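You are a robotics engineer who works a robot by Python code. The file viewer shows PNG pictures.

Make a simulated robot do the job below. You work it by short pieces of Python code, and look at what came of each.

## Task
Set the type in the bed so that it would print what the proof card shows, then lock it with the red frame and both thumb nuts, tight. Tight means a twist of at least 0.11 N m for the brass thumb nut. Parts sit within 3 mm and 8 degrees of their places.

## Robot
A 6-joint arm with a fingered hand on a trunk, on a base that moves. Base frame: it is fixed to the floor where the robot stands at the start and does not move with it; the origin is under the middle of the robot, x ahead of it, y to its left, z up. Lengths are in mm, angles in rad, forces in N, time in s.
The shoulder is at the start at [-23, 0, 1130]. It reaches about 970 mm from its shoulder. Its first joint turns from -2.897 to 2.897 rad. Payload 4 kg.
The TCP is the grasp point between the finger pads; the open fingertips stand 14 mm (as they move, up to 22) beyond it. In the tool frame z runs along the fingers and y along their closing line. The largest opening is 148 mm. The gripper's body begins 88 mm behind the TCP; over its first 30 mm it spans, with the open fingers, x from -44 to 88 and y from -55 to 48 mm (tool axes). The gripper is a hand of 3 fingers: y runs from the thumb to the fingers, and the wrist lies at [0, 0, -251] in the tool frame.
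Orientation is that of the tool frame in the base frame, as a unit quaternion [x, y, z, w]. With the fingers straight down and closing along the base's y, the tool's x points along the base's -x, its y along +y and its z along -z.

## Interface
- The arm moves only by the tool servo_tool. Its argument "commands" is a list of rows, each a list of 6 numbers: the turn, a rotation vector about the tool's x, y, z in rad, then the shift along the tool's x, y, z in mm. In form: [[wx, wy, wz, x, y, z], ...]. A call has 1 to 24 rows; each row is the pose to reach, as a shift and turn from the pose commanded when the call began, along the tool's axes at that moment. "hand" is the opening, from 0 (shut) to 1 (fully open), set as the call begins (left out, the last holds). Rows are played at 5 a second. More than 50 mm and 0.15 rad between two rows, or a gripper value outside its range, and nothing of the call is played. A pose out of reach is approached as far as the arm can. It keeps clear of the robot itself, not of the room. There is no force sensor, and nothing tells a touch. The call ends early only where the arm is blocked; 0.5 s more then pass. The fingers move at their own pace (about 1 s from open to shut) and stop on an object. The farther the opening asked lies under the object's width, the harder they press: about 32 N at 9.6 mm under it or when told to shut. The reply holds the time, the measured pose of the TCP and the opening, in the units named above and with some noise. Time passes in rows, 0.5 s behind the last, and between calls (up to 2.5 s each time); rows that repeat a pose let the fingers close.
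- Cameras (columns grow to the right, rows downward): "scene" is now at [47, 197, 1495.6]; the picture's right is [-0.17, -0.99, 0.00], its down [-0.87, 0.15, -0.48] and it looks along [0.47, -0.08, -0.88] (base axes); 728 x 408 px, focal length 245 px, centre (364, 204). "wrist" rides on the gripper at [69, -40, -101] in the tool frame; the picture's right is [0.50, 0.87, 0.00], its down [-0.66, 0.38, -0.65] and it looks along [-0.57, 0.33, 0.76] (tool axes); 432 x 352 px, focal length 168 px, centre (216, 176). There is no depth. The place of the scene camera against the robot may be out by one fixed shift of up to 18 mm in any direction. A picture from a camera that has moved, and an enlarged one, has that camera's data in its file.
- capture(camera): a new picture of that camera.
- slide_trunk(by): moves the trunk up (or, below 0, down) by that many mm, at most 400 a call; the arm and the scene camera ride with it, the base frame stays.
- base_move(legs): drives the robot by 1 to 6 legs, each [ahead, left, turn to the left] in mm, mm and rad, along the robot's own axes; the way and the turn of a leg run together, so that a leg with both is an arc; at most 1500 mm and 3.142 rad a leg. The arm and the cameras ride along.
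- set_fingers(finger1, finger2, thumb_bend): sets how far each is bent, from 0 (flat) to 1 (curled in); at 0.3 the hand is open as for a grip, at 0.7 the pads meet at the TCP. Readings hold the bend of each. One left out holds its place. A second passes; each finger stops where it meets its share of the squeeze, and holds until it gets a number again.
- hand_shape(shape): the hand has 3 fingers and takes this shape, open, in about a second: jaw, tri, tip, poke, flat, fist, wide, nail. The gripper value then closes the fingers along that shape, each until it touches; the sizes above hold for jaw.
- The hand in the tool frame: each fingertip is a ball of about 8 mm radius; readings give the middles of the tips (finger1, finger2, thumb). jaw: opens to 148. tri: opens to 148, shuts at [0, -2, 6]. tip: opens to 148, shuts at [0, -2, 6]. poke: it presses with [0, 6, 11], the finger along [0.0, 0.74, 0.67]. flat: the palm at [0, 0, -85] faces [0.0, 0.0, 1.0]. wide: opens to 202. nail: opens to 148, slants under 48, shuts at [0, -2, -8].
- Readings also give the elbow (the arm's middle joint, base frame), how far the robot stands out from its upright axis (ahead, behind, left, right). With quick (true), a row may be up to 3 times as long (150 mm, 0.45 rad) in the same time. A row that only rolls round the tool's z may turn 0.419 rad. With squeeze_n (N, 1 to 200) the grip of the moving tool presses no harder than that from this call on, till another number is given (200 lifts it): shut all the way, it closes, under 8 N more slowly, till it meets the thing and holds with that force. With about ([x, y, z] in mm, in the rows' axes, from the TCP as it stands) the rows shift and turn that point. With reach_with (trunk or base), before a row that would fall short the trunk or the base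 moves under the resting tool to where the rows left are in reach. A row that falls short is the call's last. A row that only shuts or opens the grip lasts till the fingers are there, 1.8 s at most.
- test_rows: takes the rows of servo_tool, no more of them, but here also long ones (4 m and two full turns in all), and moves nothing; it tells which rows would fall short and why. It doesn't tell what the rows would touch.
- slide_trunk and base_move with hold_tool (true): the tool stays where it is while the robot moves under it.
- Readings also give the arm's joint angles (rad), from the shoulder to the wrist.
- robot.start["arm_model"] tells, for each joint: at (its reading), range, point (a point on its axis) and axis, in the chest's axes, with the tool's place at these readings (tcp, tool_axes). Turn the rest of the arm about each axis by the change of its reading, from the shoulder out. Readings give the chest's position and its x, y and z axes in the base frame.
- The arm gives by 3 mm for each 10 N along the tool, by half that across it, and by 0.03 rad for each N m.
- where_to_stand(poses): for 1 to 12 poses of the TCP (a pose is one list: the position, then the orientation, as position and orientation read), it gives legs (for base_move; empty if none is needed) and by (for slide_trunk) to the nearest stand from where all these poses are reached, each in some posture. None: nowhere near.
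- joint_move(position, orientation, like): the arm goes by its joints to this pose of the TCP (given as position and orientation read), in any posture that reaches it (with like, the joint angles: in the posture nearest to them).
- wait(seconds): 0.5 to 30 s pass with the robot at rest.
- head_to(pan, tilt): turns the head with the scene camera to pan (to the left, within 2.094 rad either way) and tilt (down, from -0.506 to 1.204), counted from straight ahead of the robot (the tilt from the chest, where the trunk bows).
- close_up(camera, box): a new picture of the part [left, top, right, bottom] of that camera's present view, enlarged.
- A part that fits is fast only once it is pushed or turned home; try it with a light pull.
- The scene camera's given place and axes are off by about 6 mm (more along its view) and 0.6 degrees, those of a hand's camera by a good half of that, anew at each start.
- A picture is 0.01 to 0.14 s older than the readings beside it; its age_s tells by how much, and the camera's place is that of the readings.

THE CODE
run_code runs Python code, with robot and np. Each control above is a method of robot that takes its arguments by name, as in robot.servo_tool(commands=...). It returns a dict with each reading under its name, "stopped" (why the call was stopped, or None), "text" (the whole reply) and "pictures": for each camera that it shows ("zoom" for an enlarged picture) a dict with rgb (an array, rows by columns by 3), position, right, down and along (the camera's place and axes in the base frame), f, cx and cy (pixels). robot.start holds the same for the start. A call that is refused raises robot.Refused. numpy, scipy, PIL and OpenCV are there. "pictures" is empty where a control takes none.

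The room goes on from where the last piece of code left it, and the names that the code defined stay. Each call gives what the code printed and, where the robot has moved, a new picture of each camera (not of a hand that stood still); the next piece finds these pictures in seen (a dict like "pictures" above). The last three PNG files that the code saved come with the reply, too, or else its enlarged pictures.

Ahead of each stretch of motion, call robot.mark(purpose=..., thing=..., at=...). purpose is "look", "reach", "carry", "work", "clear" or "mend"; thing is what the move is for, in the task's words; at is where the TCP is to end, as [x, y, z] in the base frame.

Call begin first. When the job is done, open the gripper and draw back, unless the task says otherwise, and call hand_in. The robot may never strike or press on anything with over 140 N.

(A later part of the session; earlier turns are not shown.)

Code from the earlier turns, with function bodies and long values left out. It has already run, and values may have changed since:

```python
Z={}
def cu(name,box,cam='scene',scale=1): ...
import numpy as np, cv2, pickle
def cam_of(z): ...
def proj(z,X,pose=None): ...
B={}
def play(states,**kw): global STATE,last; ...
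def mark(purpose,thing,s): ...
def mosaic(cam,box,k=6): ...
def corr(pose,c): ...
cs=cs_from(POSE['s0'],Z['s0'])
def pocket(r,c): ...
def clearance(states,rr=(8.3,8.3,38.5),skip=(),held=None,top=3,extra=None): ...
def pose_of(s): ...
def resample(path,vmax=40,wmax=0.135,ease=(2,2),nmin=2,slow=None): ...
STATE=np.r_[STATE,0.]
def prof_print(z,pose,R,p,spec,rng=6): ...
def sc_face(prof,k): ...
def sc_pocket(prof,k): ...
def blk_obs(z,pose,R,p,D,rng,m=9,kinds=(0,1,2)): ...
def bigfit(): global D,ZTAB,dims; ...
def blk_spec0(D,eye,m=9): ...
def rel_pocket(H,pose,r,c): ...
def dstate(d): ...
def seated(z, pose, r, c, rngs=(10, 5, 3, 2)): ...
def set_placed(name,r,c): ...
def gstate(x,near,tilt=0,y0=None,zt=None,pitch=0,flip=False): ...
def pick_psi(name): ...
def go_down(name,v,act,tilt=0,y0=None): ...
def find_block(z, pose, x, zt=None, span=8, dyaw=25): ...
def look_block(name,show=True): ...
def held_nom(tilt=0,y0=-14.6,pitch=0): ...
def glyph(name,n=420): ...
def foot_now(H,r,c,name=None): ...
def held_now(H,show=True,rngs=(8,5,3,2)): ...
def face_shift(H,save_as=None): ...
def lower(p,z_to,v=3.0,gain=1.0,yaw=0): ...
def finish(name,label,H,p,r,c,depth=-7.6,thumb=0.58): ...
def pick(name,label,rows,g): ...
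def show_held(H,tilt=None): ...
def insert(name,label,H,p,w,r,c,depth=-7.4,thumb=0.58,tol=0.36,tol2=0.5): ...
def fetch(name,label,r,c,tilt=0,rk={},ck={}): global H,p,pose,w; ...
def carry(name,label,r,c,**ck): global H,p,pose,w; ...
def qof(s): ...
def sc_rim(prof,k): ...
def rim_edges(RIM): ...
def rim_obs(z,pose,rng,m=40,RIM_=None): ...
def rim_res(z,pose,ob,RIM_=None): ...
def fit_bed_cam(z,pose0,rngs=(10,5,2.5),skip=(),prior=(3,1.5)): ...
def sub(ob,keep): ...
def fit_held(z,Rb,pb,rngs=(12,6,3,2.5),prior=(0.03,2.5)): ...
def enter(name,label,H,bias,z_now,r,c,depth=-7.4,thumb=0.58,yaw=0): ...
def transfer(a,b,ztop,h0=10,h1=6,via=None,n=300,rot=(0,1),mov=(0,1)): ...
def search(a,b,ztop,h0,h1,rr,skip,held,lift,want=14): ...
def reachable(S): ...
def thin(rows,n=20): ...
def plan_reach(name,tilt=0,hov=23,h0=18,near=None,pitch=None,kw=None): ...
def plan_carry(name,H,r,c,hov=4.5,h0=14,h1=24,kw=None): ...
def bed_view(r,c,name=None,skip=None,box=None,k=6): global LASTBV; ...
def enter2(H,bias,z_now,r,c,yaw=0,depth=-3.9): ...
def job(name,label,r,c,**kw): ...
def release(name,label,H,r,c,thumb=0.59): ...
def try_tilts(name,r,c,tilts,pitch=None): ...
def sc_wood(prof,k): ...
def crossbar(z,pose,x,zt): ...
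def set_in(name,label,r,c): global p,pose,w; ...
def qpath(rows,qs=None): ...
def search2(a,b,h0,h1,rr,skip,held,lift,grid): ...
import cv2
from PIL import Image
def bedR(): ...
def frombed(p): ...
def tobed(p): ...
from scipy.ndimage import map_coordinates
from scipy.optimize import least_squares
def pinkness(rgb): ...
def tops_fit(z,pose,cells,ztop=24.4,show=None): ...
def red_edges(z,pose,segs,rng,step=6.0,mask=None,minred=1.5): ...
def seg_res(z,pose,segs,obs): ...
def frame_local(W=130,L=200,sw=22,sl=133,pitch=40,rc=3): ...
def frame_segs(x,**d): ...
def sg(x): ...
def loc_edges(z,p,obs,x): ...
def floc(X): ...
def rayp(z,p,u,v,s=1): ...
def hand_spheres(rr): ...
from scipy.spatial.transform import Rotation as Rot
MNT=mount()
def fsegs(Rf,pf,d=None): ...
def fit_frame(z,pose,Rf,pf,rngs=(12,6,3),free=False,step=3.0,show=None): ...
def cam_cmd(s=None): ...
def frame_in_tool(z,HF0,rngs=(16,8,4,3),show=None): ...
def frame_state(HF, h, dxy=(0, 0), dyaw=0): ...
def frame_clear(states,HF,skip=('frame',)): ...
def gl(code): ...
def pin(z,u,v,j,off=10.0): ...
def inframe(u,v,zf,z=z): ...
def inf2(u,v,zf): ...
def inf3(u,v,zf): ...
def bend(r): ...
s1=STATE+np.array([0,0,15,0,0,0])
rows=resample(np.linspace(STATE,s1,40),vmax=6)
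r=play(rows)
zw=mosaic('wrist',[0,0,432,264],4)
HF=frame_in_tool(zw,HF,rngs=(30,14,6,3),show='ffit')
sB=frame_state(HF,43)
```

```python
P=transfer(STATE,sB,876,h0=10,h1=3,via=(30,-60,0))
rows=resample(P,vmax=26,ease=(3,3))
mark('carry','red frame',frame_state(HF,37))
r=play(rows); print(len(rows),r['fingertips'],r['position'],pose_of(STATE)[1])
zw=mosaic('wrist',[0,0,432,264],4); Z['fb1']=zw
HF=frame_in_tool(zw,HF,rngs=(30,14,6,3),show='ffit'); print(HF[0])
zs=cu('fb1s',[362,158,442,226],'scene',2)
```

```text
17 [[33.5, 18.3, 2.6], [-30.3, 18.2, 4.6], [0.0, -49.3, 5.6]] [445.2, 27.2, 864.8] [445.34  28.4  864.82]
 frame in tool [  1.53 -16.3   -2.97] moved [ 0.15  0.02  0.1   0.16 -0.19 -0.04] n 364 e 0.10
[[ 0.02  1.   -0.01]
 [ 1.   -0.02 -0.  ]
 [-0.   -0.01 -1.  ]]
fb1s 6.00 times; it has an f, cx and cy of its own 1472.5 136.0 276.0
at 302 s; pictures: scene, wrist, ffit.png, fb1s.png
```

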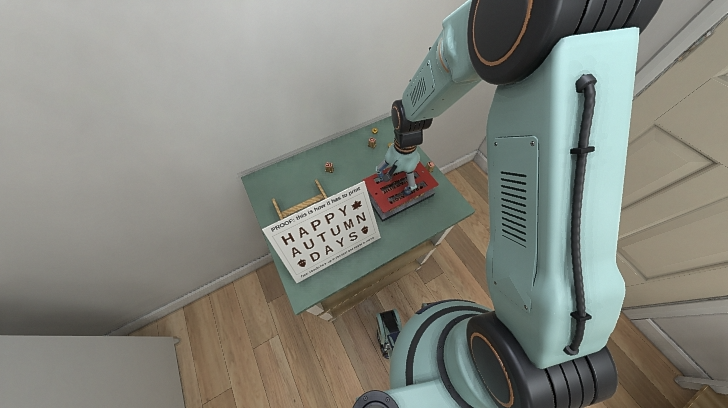

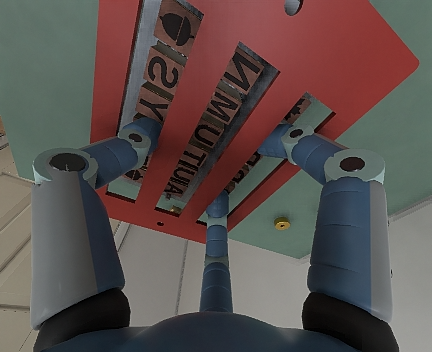

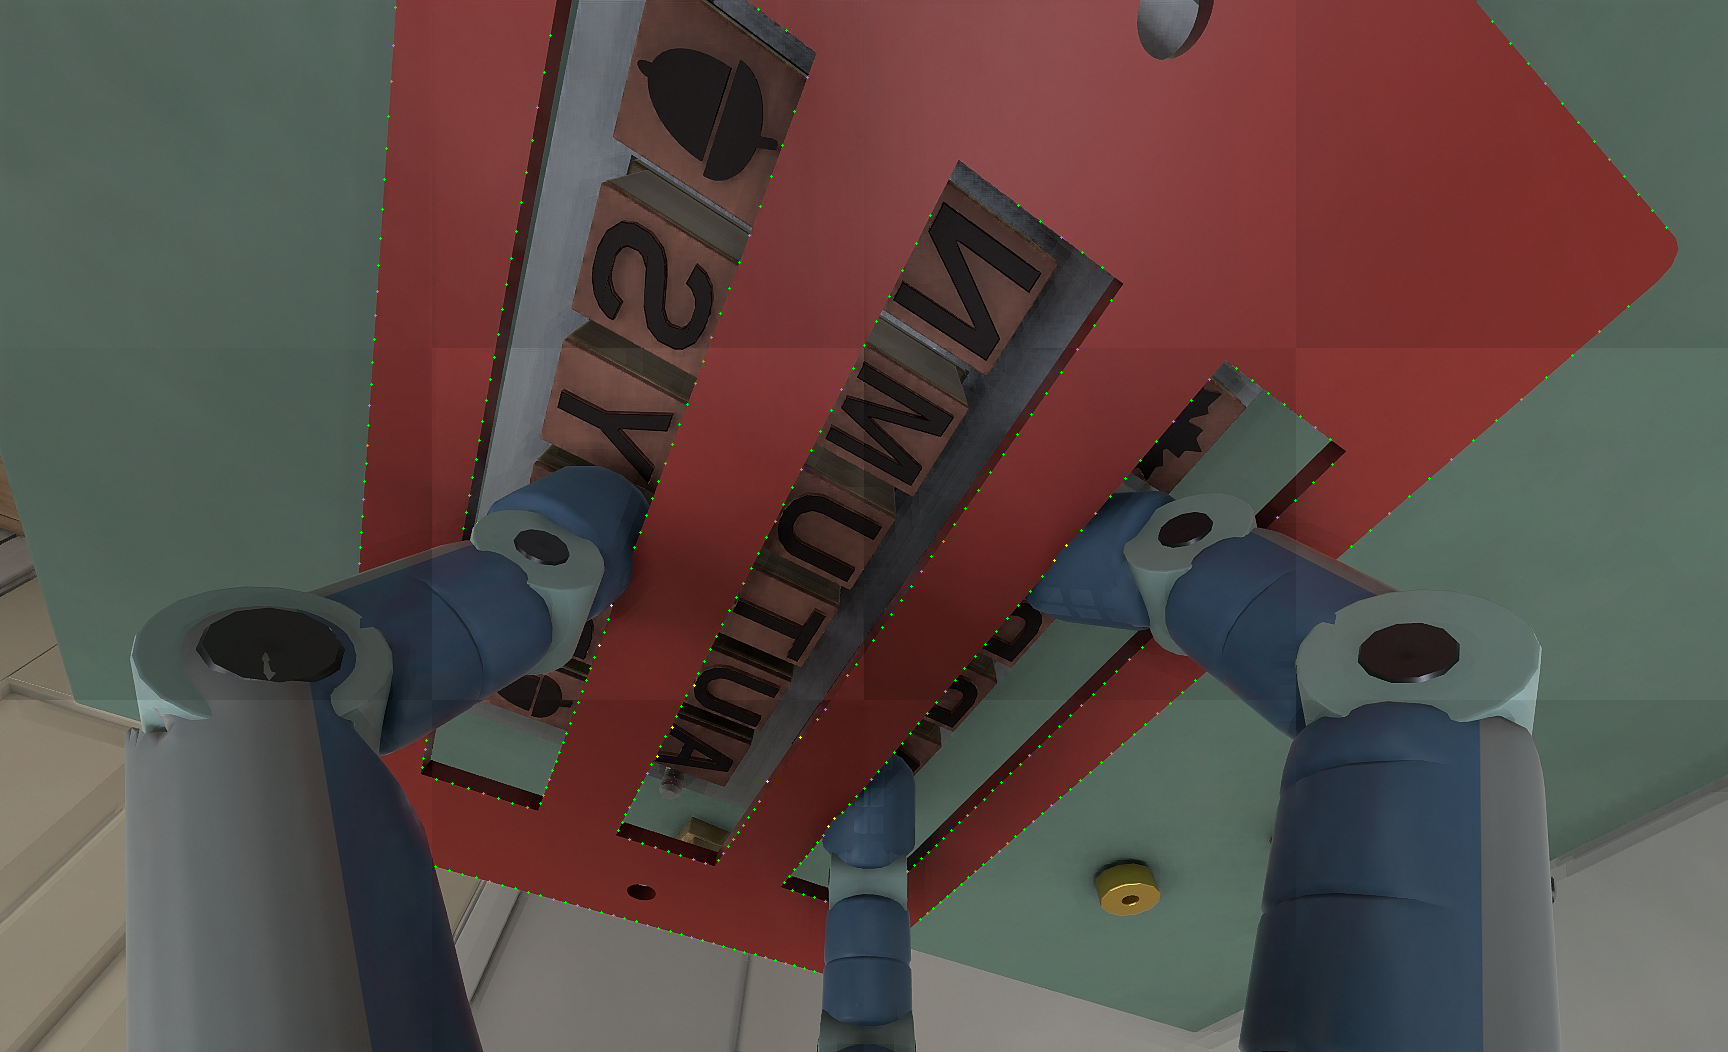

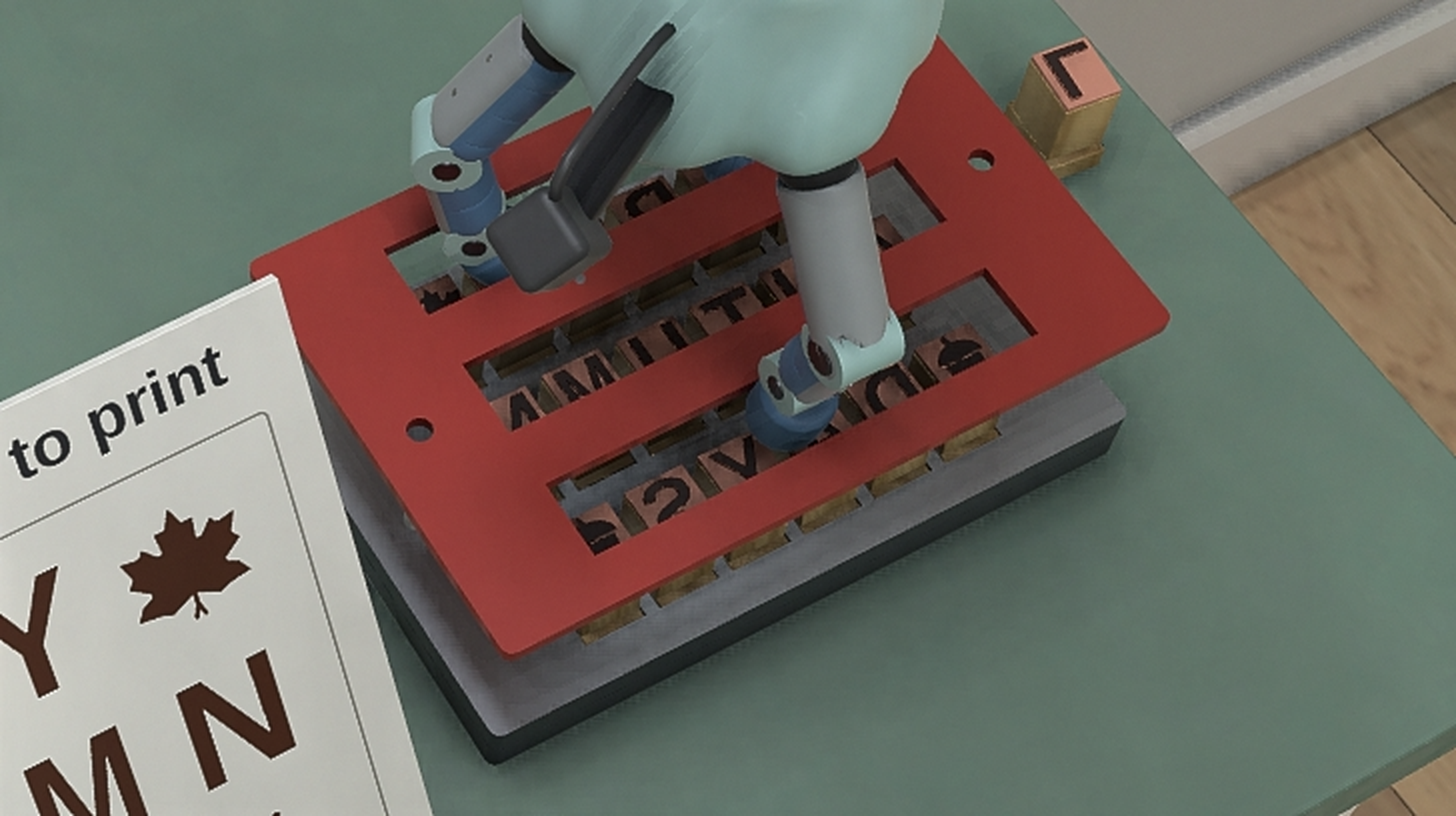

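```python
ZT=24.4
def type_segs(grow=0.0):
    S=[]
    for r_ in range(3):
        for c_ in range(6):
            p0=tobed(pocket(r_,c_)); a,b=10.45+grow,8.95+grow
            C=np.array([[a,-b],[a,b],[-a,b],[-a,-b]])+p0[:2]
            for i in range(4): S.append((frombed(np.r_[C[i],ZT]),frombed(np.r_[C[(i+1)%4],ZT])))
    return S
def through_slots(X,cam,Rf,pf,m=0.8):
    o_=Rf.T@(cam-pf); d=Rf.T@(X-cam)
    for zf in (0,-5):
        t=(zf-o_[2])/d[2]
        if t>1: continue
        q=o_+d*t
        if abs(q[0])>65+m or abs(q[1])>100+m: continue
        if abs(q[1])>66.75-m or abs(q[0]-40*np.clip(np.round(q[0]/40),-1,1))>11.57-m: return False
    return True
def pink_edges(z,pose,segs,rng,Rf,pf,step=2.0):
    img=z['rgb'].astype(float); Hh,Ww=img.shape[:2]; obs=[]
    for i,(A,Bb) in enumerate(segs):
        L=np.linalg.norm(Bb-A); t3=(Bb-A)/L; n3=np.cross(t3,[0,0,1.])
        for s in np.arange(1.5,L-1.4,step):
            P3=A+t3*s
            if not(through_slots(P3+n3*.8,pose[1],Rf,pf) and through_slots(P3-n3*.8,pose[1],Rf,pf)): continue
            P,Pt,Pn=proj(z,np.array([P3,P3+t3*.5,P3+n3*.5]),pose)
            t=(Pt-P); t/=np.linalg.norm(t); n=np.array([t[1],-t[0]])
            if n@(Pn-P)<0: n=-n
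            d=np.arange(-rng-2,rng+2.01,0.25); pts=P+d[:,None]*n
            if pts.min()<3 or pts[:,0].max()>Ww-3 or pts[:,1].max()>Hh-3: continue
            v=np.mean([np.stack([map_coordinates(img[...,k],[pts[:,1]-.5+t[1]*o,pts[:,0]-.5+t[0]*o],order=1) for k in range(3)],1) for o in (-2,-1,0,1,2)],0)
            sc=v[:,0]-v[:,1]
            gr=-np.gradient(np.convolve(sc,np.ones(5)/5,'same')); gr[:5]=0; gr[-5:]=0
            k=int(np.argmax(gr))
            if k<7 or k>len(d)-8: continue
            c0=v[k-7]
            if not(1.25<c0[0]/c0[1]<1.85 and c0[0]>45 and sc[k-7]-sc[k+7]>10): continue
            w_=np.clip(gr[k-4:k+5],0,None); obs.append((i,P+(w_*d[k-4:k+5]).sum()/w_.sum()*n))
    return obs
def frame_vs_bed(zw,zs,HF,show=None,ws=1.0):
    Rc,pc=pose_of(STATE); Rf0,pf0=Rc@HF[0],pc+Rc@HF[1]
    CF=(HF[0].T@MNT[0],HF[0].T@(MNT[1]-HF[1]))   # camera in the frame's axes
    ps=corr(cam_of(zs),cs)
    def mod(x):
        Rf=Rot.from_rotvec(np.radians(x[3:6])).as_matrix()@Rf0; pf=pf0+x[:3]
        return Rf,pf,(Rf@CF[0],pf+Rf@CF[1])
    out=[]
    for use_s in (0,1):
        x=np.zeros(7)
        for rng in (9,5,3):
            Rf,pf,cp=mod(x)
            ow=pink_edges(zw,cp,type_segs(x[6]),rng,Rf,pf); os_=red_edges(zs,ps,fsegs(Rf,pf),rng/1.5,step=4) if use_s else []
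            def res(x):
                Rf,pf,cp=mod(x)
                return np.r_[0.4*seg_res(zw,cp,type_segs(x[6]),ow),ws*seg_res(zs,ps,fsegs(Rf,pf),os_),x[:3]/2.0*.3,x[3:5]/0.2*.3,x[6]/0.3*.3]
            x=least_squares(res,x,loss='soft_l1',f_scale=0.5).x
        Rf,pf,cp=mod(x)
        o_=np.r_[tobed(pf)-[0,0,5],np.degrees(Rot.from_matrix(bedR().T@Rf).as_rotvec())]
        print(' wrist+scene' if use_s else ' wrist only ',np.round(o_,2),'grow %.2f'%x[6],len(ow),len(os_),'e %.2f'%np.median(np.abs(seg_res(zw,cp,type_segs(x[6]),ow))),'arm err',np.round(x[:3]@bedR(),2))
        out.append(o_)
        if show and not use_s:
            im=zw['rgb'].copy()
            for A,Bb in type_segs(x[6]):
                P=proj(zw,np.array([A,Bb]),cp); cv2.line(im,tuple(int(v) for v in P[0]),tuple(int(v) for v in P[1]),(255,255,0),1)
            for i,P in ow: cv2.circle(im,(int(P[0]),int(P[1])),2,(0,255,0),-1)
            Image.fromarray(im[:900,400:1400]).save(show+'.png')
    return out
o=frame_vs_bed(Z['fb1'],Z['fb1s'],HF,show='fb')
```

```text
wrist only  [ 0.02  1.11 42.87  0.2  -0.34  0.23] grow -0.23 247 0 e 0.45 arm err [-0.12  1.14 -0.23]
 wrist+scene [-0.06  1.05 42.82  0.2  -0.42  0.2 ] grow -0.24 249 280 e 0.65 arm err [-0.21  1.08 -0.28]
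at 302 s; pictures: fb.png
```

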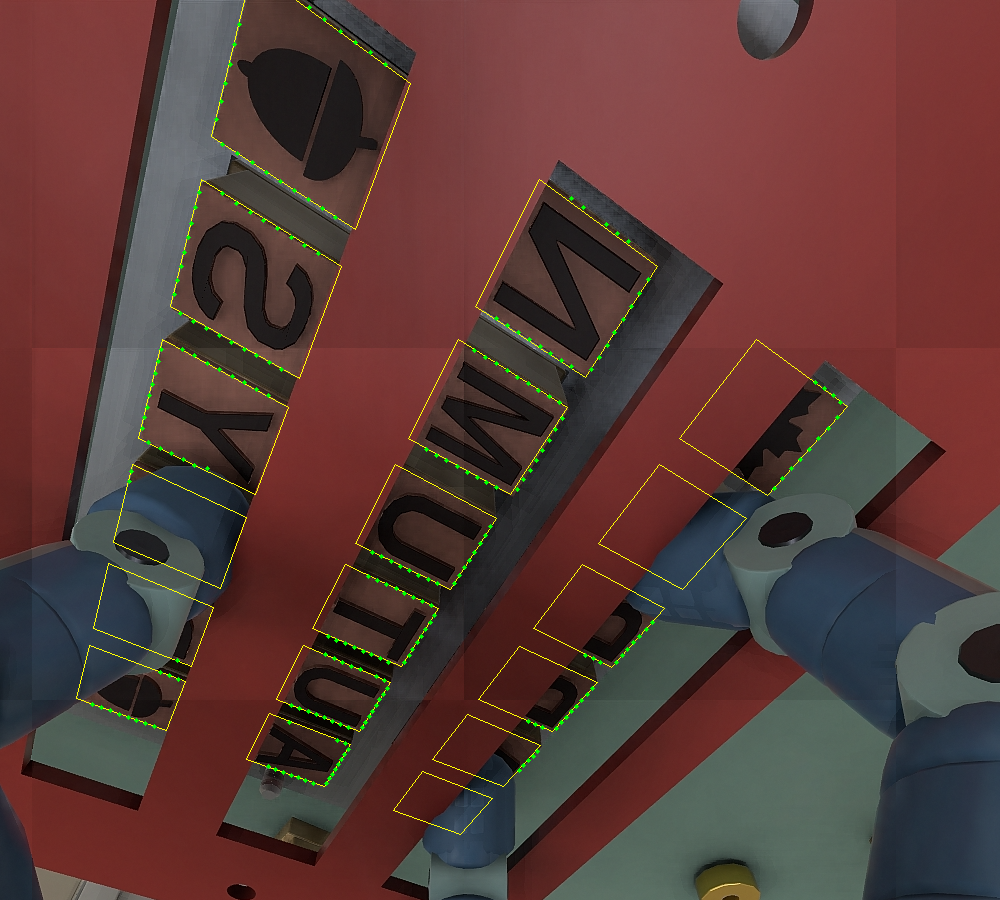

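```python
def look_fb(tag,show=None):
    global HF
    zw=mosaic('wrist',[0,0,432,264],4); Z[tag]=zw
    HF=frame_in_tool(zw,HF,rngs=(30,14,6,3))
    zs=cu(tag+'s',[362,158,442,226],'scene',2)
    print(' tilt in tool',np.round(np.degrees(Rot.from_matrix(HF[0]@np.array([[0,1,0],[1,0,0],[0,0,-1.]])).as_rotvec()),2))
    return frame_vs_bed(zw,zs,HF,show=show)
print(dstate([0.3,-1.08,-4.5]))
tgt=STATE+dstate([0.3,-1.08,-4.5])
mark('carry','red frame',tgt)
a=STATE.copy()
r=play([a+(tgt-a)*np.array([1,1,0.5,1,1,1]),tgt])
o=look_fb('fb2')
```

```text
[ 0.29 -1.08 -4.5   0.    0.    0.  ]
 frame in tool [  1.52 -16.29  -2.99] moved [ 0.01 -0.01  0.02  0.02 -0.01  0.  ] n 365 e 0.10
fb2s 6.00 times; it has an f, cx and cy of its own 1472.5 136.0 276.0
 tilt in tool [-0.12  0.41 -1.08]
 wrist only  [ 0.98 -0.36 39.24  0.22 -0.26  0.23] grow -0.24 227 0 e 0.35 arm err [0.53 0.76 0.62]
 wrist+scene [ 0.88 -0.43 39.2   0.2  -0.38  0.19] grow -0.26 227 280 e 0.43 arm err [0.42 0.7  0.58]
at 303 s; pictures: scene, wrist, fb2s.png
```

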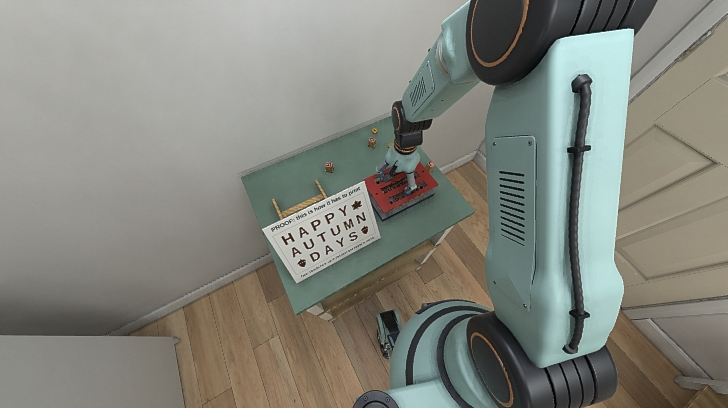

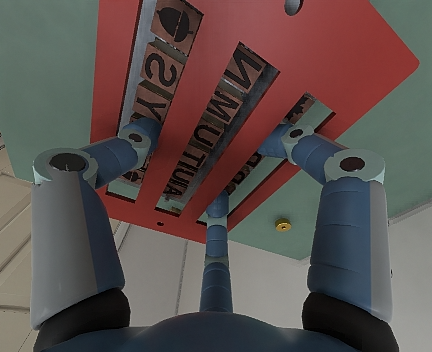

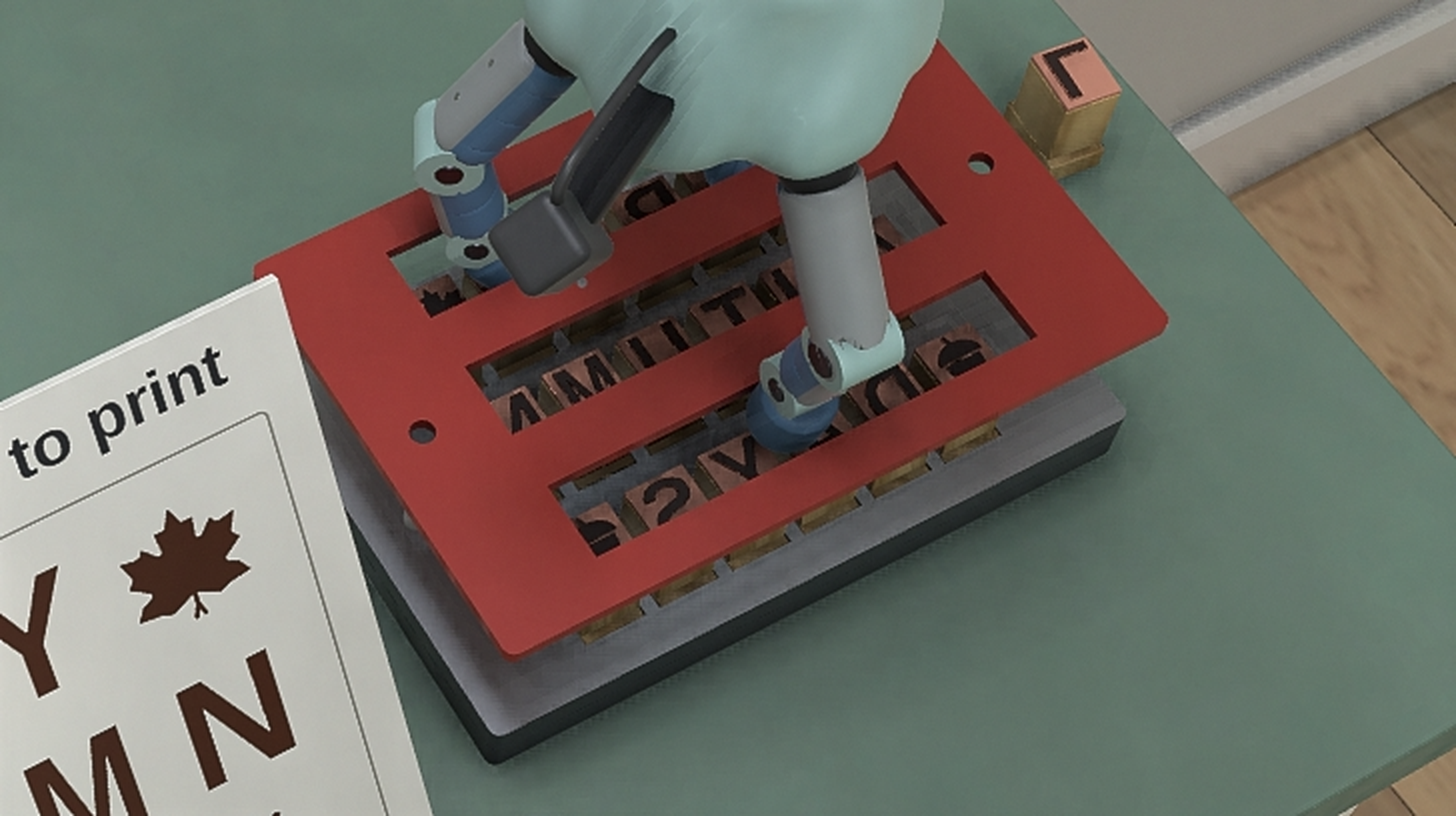

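```python
r=robot.set_fingers(finger1=bend(37.5),finger2=bend(37.5))
print(r['fingertips'],r['bend'])
try:
    o=look_fb('fb3')
except Exception as ex: print(repr(ex))
z=Z['fb3']; Image.fromarray(z['rgb']).save('fb3w.png')
```

```text
[[31.9, 18.6, 5.8], [-32.6, 19.0, 6.0], [-0.2, -48.9, 6.5]] [0.55, 0.54, 0.47]
 frame in tool [  0.25 -16.48  11.98] moved [  0.27  -1.33 -14.96  -0.26   0.12  -1.86] n 361 e 0.09
fb3s 6.00 times; it has an f, cx and cy of its own 1472.5 136.0 276.0
 tilt in tool [0.08 0.19 0.78]
 wrist only  [ 0.62 -1.75 24.54  0.03 -0.18 -1.61] grow -0.25 275 0 e 0.50 arm err [0.35 0.71 0.88]
 wrist+scene [ 0.51 -1.85 24.39 -0.02 -0.25 -1.67] grow -0.27 278 275 e 0.67 arm err [0.24 0.61 0.73]
at 304 s; pictures: scene, wrist, fb3s.png, fb3w.png
```

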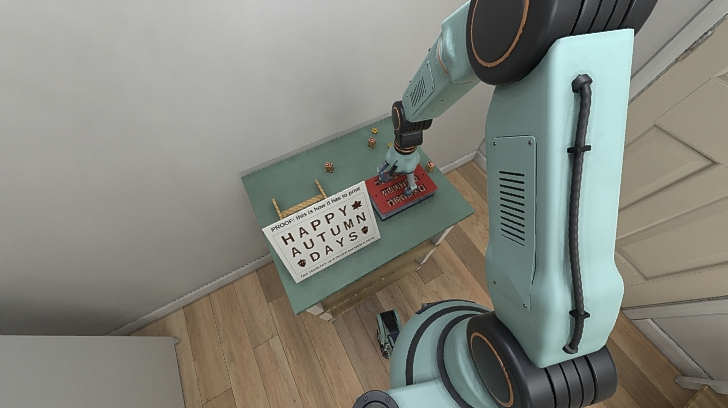

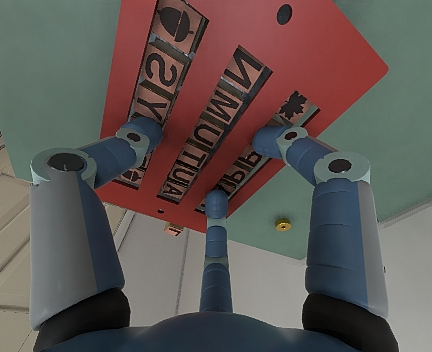

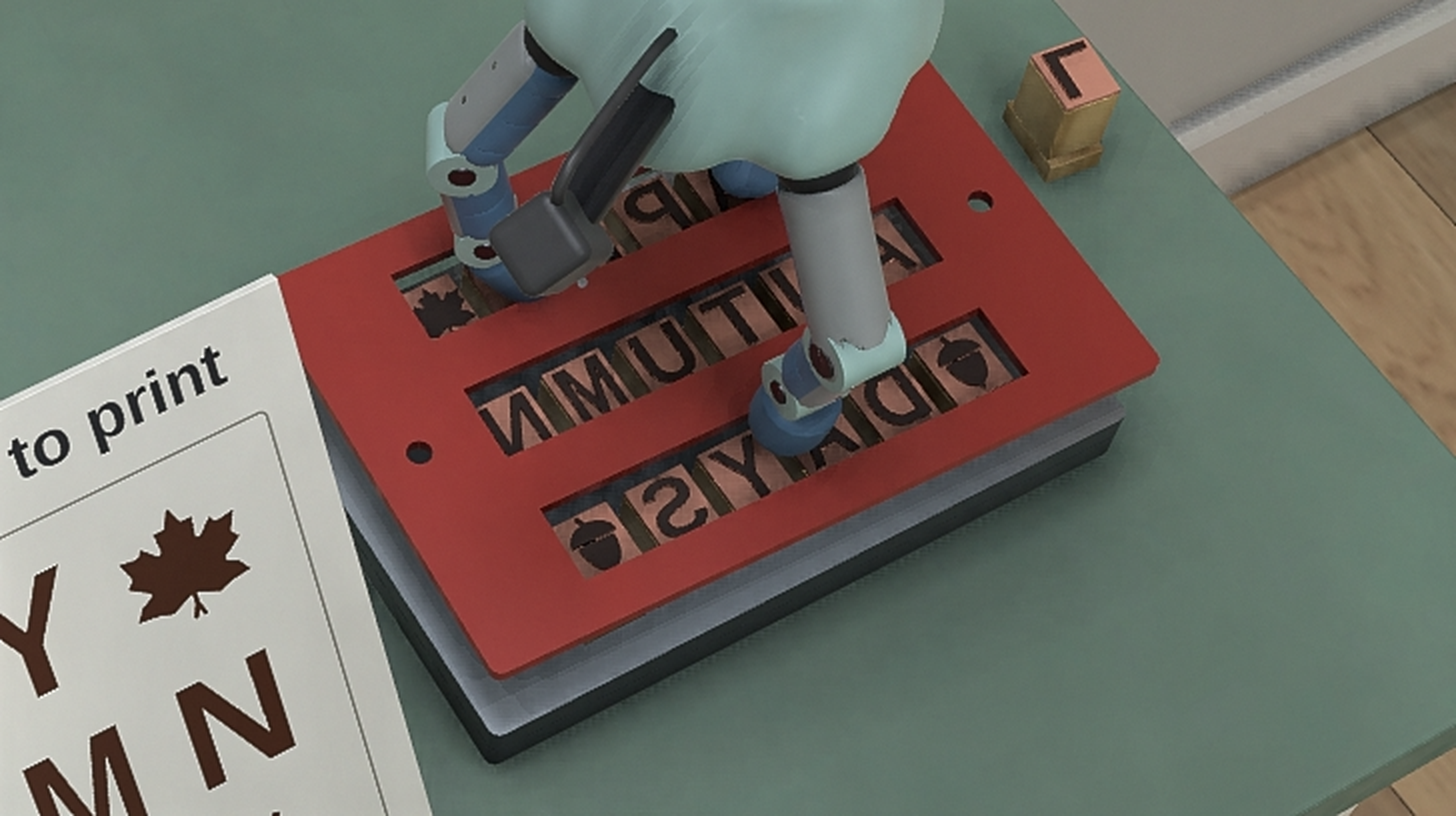

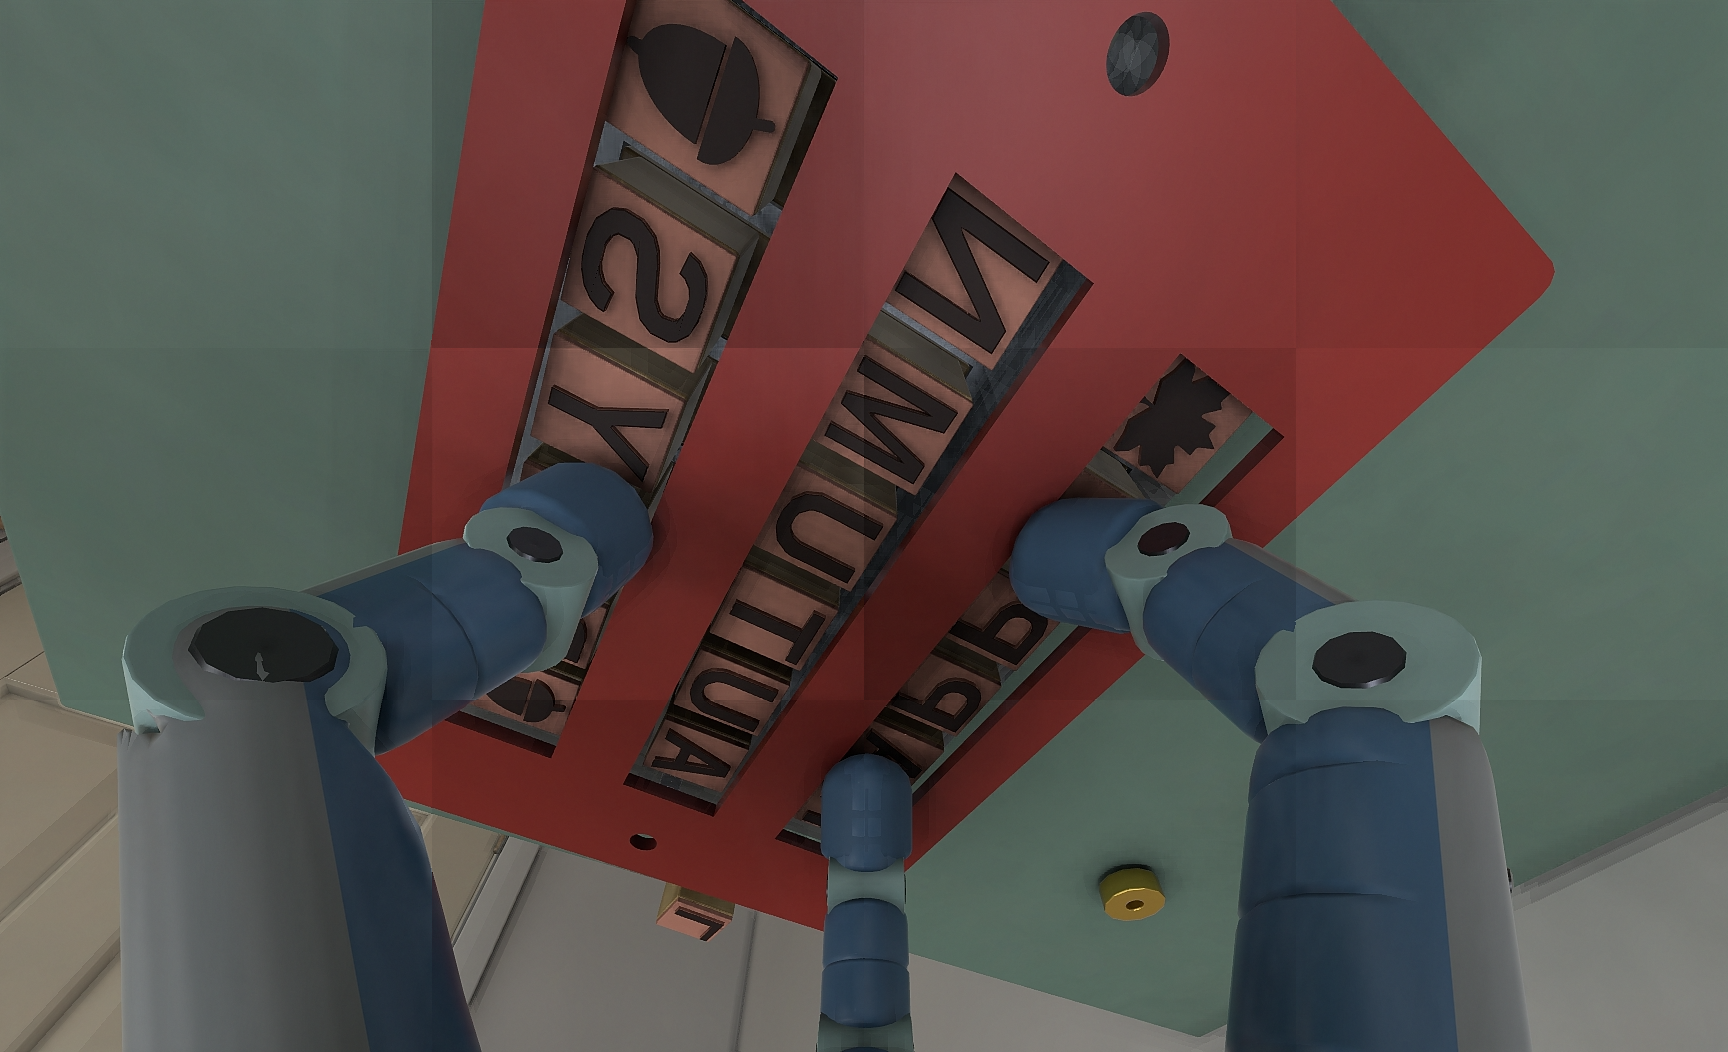

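```python
def tcp_in_bed(o,HF):
    Rf=Rot.from_rotvec(np.radians(o[3:6])).as_matrix(); pf=o[:3]+Rf@np.array([0,0,5.])
    Rt=Rf@HF[0].T; pt=pf-Rt@HF[1]
    return pt,np.degrees(np.arctan2(Rt[1,1],Rt[0,1]))
om=(o[0]+o[1])/2
pt,yw=tcp_in_bed(om,HF); print(pt,yw)
A_=np.array([38.4-18.8,55.7-32.3,29.4+3.4+6]); B_=np.array([35.2-18.8,59.6-32.3,A_[2]])
sA=STATE+dstate(A_-pt); sA[3]-=yw
print(STATE,sA,clearance([sA,sA+dstate(B_-A_)],rr=(37.5,37.5,56.5),skip=('frame',),top=8))
mark('mend','red frame',sA+dstate(B_-A_))
r=robot.set_fingers(thumb_bend=bend(56.5)); print(r['fingertips'])
a=STATE.copy()
rows=[a+(sA-a)*np.array([p_,q_,z_,p_,1,1]) for p_,q_,z_ in ((0.6,0.15,0),(1,0.45,0.4),(1,0.78,0.9),(1,0.95,1),(1,1,1))]
r=play(rows)
o=look_fb('fb4'); om=(o[0]+o[1])/2
pt,yw=tcp_in_bed(om,HF); print(pt,yw,A_)
Image.fromarray(Z['fb4']['rgb']).save('fb4w.png')
```

```text
[16.96 -2.26 41.53] -0.857635273263745
[ 429.36 -123.72  860.32 -181.64   -0.3    -0.13] [ 432.23  -98.09  857.59 -180.78   -0.3    -0.13] [(-2.6, 'S', 1, 14), (-2.6, 'leaf', 0, 0), (-2.2, 'P1', 0, 7), (-2.1, 'Y1', 0, 14), (2.1, 'P2', 1, 7), (5.2, 'Y2', 0, 0), (6.8, 'A3', 0, 7), (12.5, 'ac2', 1, 14)]
[[31.9, 18.6, 5.8], [-31.7, 18.6, 4.8], [0.3, -57.1, 6.0]]
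 frame in tool [ -0.65 -18.81  11.06] moved [-1.92 -1.61  0.92  0.23  0.46 -0.34] n 247 e 0.08
fb4s 6.00 times; it has an f, cx and cy of its own 1472.5 136.0 276.0
 tilt in tool [0.45 0.56 1.12]
 wrist only  [ 1.78 24.13 23.32  2.   -1.2  -1.15] grow 0.17 87 0 e 0.84 arm err [1.21 2.07 1.47]
 wrist+scene [ 1.45 26.91 24.14  0.38 -0.33 -1.54] grow -0.04 86 153 e 0.62 arm err [0.89 4.84 2.3 ]
[20.12 25.87 40.2 ] -0.2412393450705523 [19.6 23.4 38.8]
at 307 s; pictures: scene, wrist, fb4s.png, fb4w.png
```

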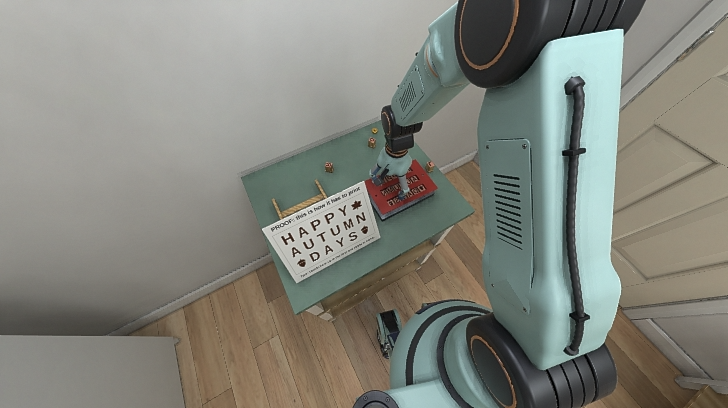

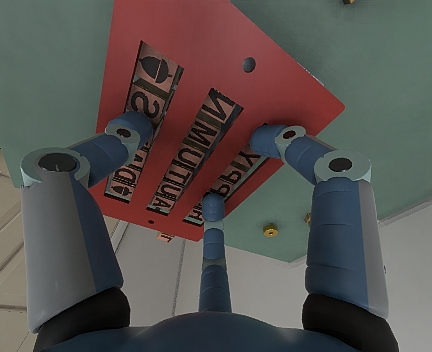

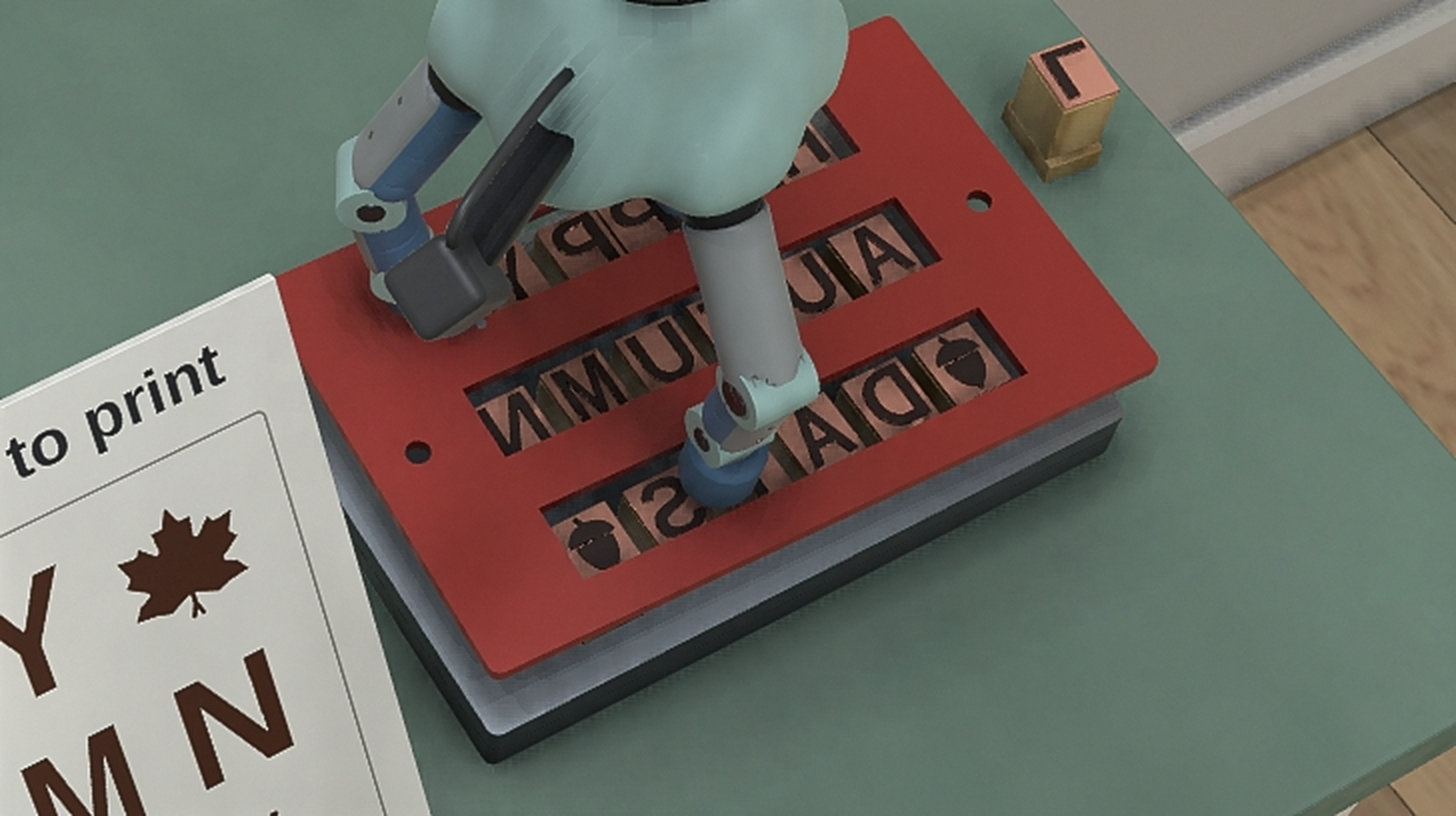

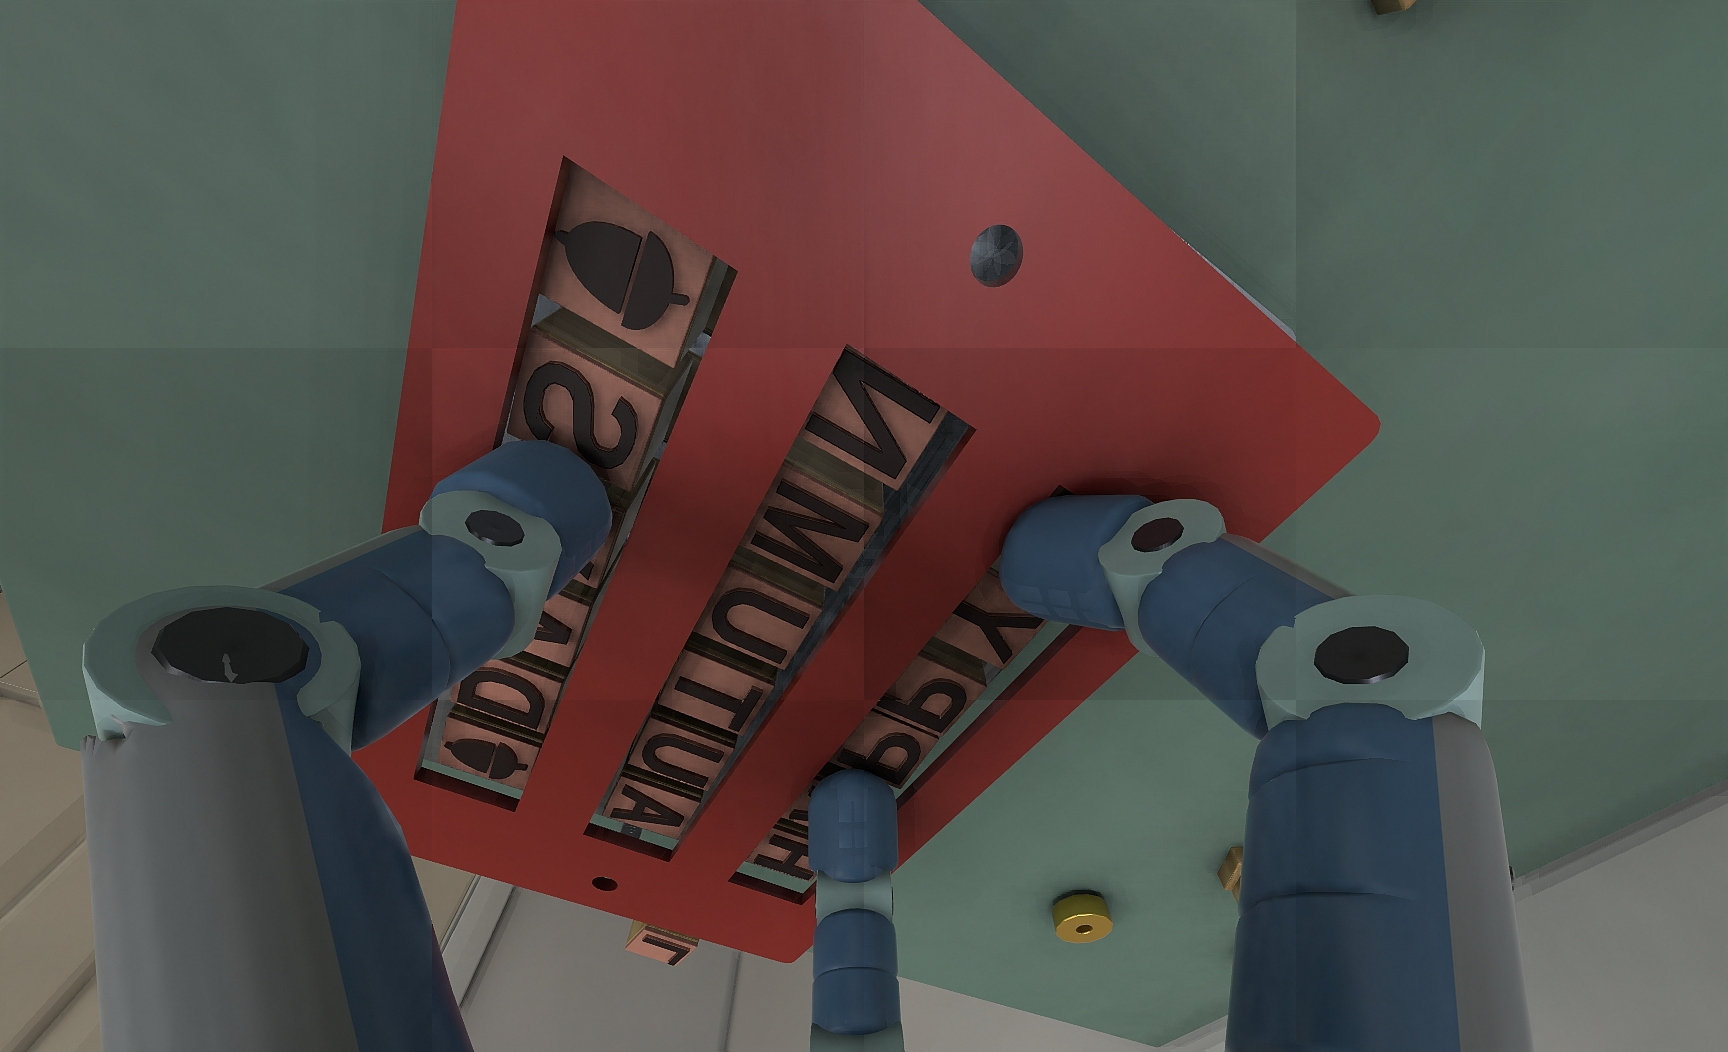

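```python
def HF_from(o,s=None):
    Rc,pc=pose_of(STATE if s is None else s)
    Rf=bedR()@Rot.from_rotvec(np.radians(o[3:6])).as_matrix(); pf=frombed(o[:3])+Rf@np.array([0,0,5.])
    return Rc.T@Rf,Rc.T@(pf-pc-bedR()@np.array([0.3,0.65,0.6]))
OB=np.array([0.55,-1.8,24.45,0,-0.2,-1.65])
HF=frame_in_tool(Z['fb4'],HF_from(OB),rngs=(20,10,5,3))
o=frame_vs_bed(Z['fb4'],Z['fb4s'],HF); om=(o[0]+o[1])/2
pt,yw=tcp_in_bed(o[0],HF); print(pt,yw,A_)
for tip in r['fingertips']: print('tip in frame',np.round(HF[0].T@(np.array(tip)-HF[1]),1))
```

```text
frame in tool [-23.3  -19.26  11.27] moved [-0.82  1.7  -2.09  0.07  0.55  0.27] n 374 e 0.08
 wrist only  [ 0.62  3.43 23.93  1.29 -0.24 -1.96] grow 0.04 120 0 e 0.90 arm err [0.6  4.01 2.18]
 wrist+scene [ 0.49 -1.96 24.37 -0.02 -0.16 -1.67] grow -0.29 272 274 e 0.51 arm err [ 0.47 -1.38  2.61]
[20.05 26.18 40.73] -0.8421977080201636 [19.6 23.4 38.8]
tip in frame [35.1 52.   7.1]
tip in frame [ 37.4 -14.    5.3]
tip in frame [-39.   23.2   4.6]
at 307 s; pictures: none, as the robot has not moved
```

```python
print(r['fingertips'],r['position'],pose_of(STATE)[1],r['orientation'])
a=cu('c1',[240,110,312,168],'wrist',2); a=cu('c2',[190,180,238,222],'wrist',2); a=cu('c3',[372,168,408,196],'scene',2)
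```

```text
[[27.9, 16.9, 4.0], [-38.1, 17.9, 6.4], [0.6, -57.8, 6.2]] [441.6, 50.2, 860.4] [440.09  52.59 857.59] [0.585, 0.811, 0.0, 0.007]
c1 6.00 times; it has an f, cx and cy of its own 1008.5 -144.0 398.0
c2 8.38 times; it has an f, cx and cy of its own 1408.7 232.8 -33.5
c3 14.57 times; it has an f, cx and cy of its own 3576.1 -14.9 524.6
at 307 s; pictures: c1.png, c2.png, c3.png
```

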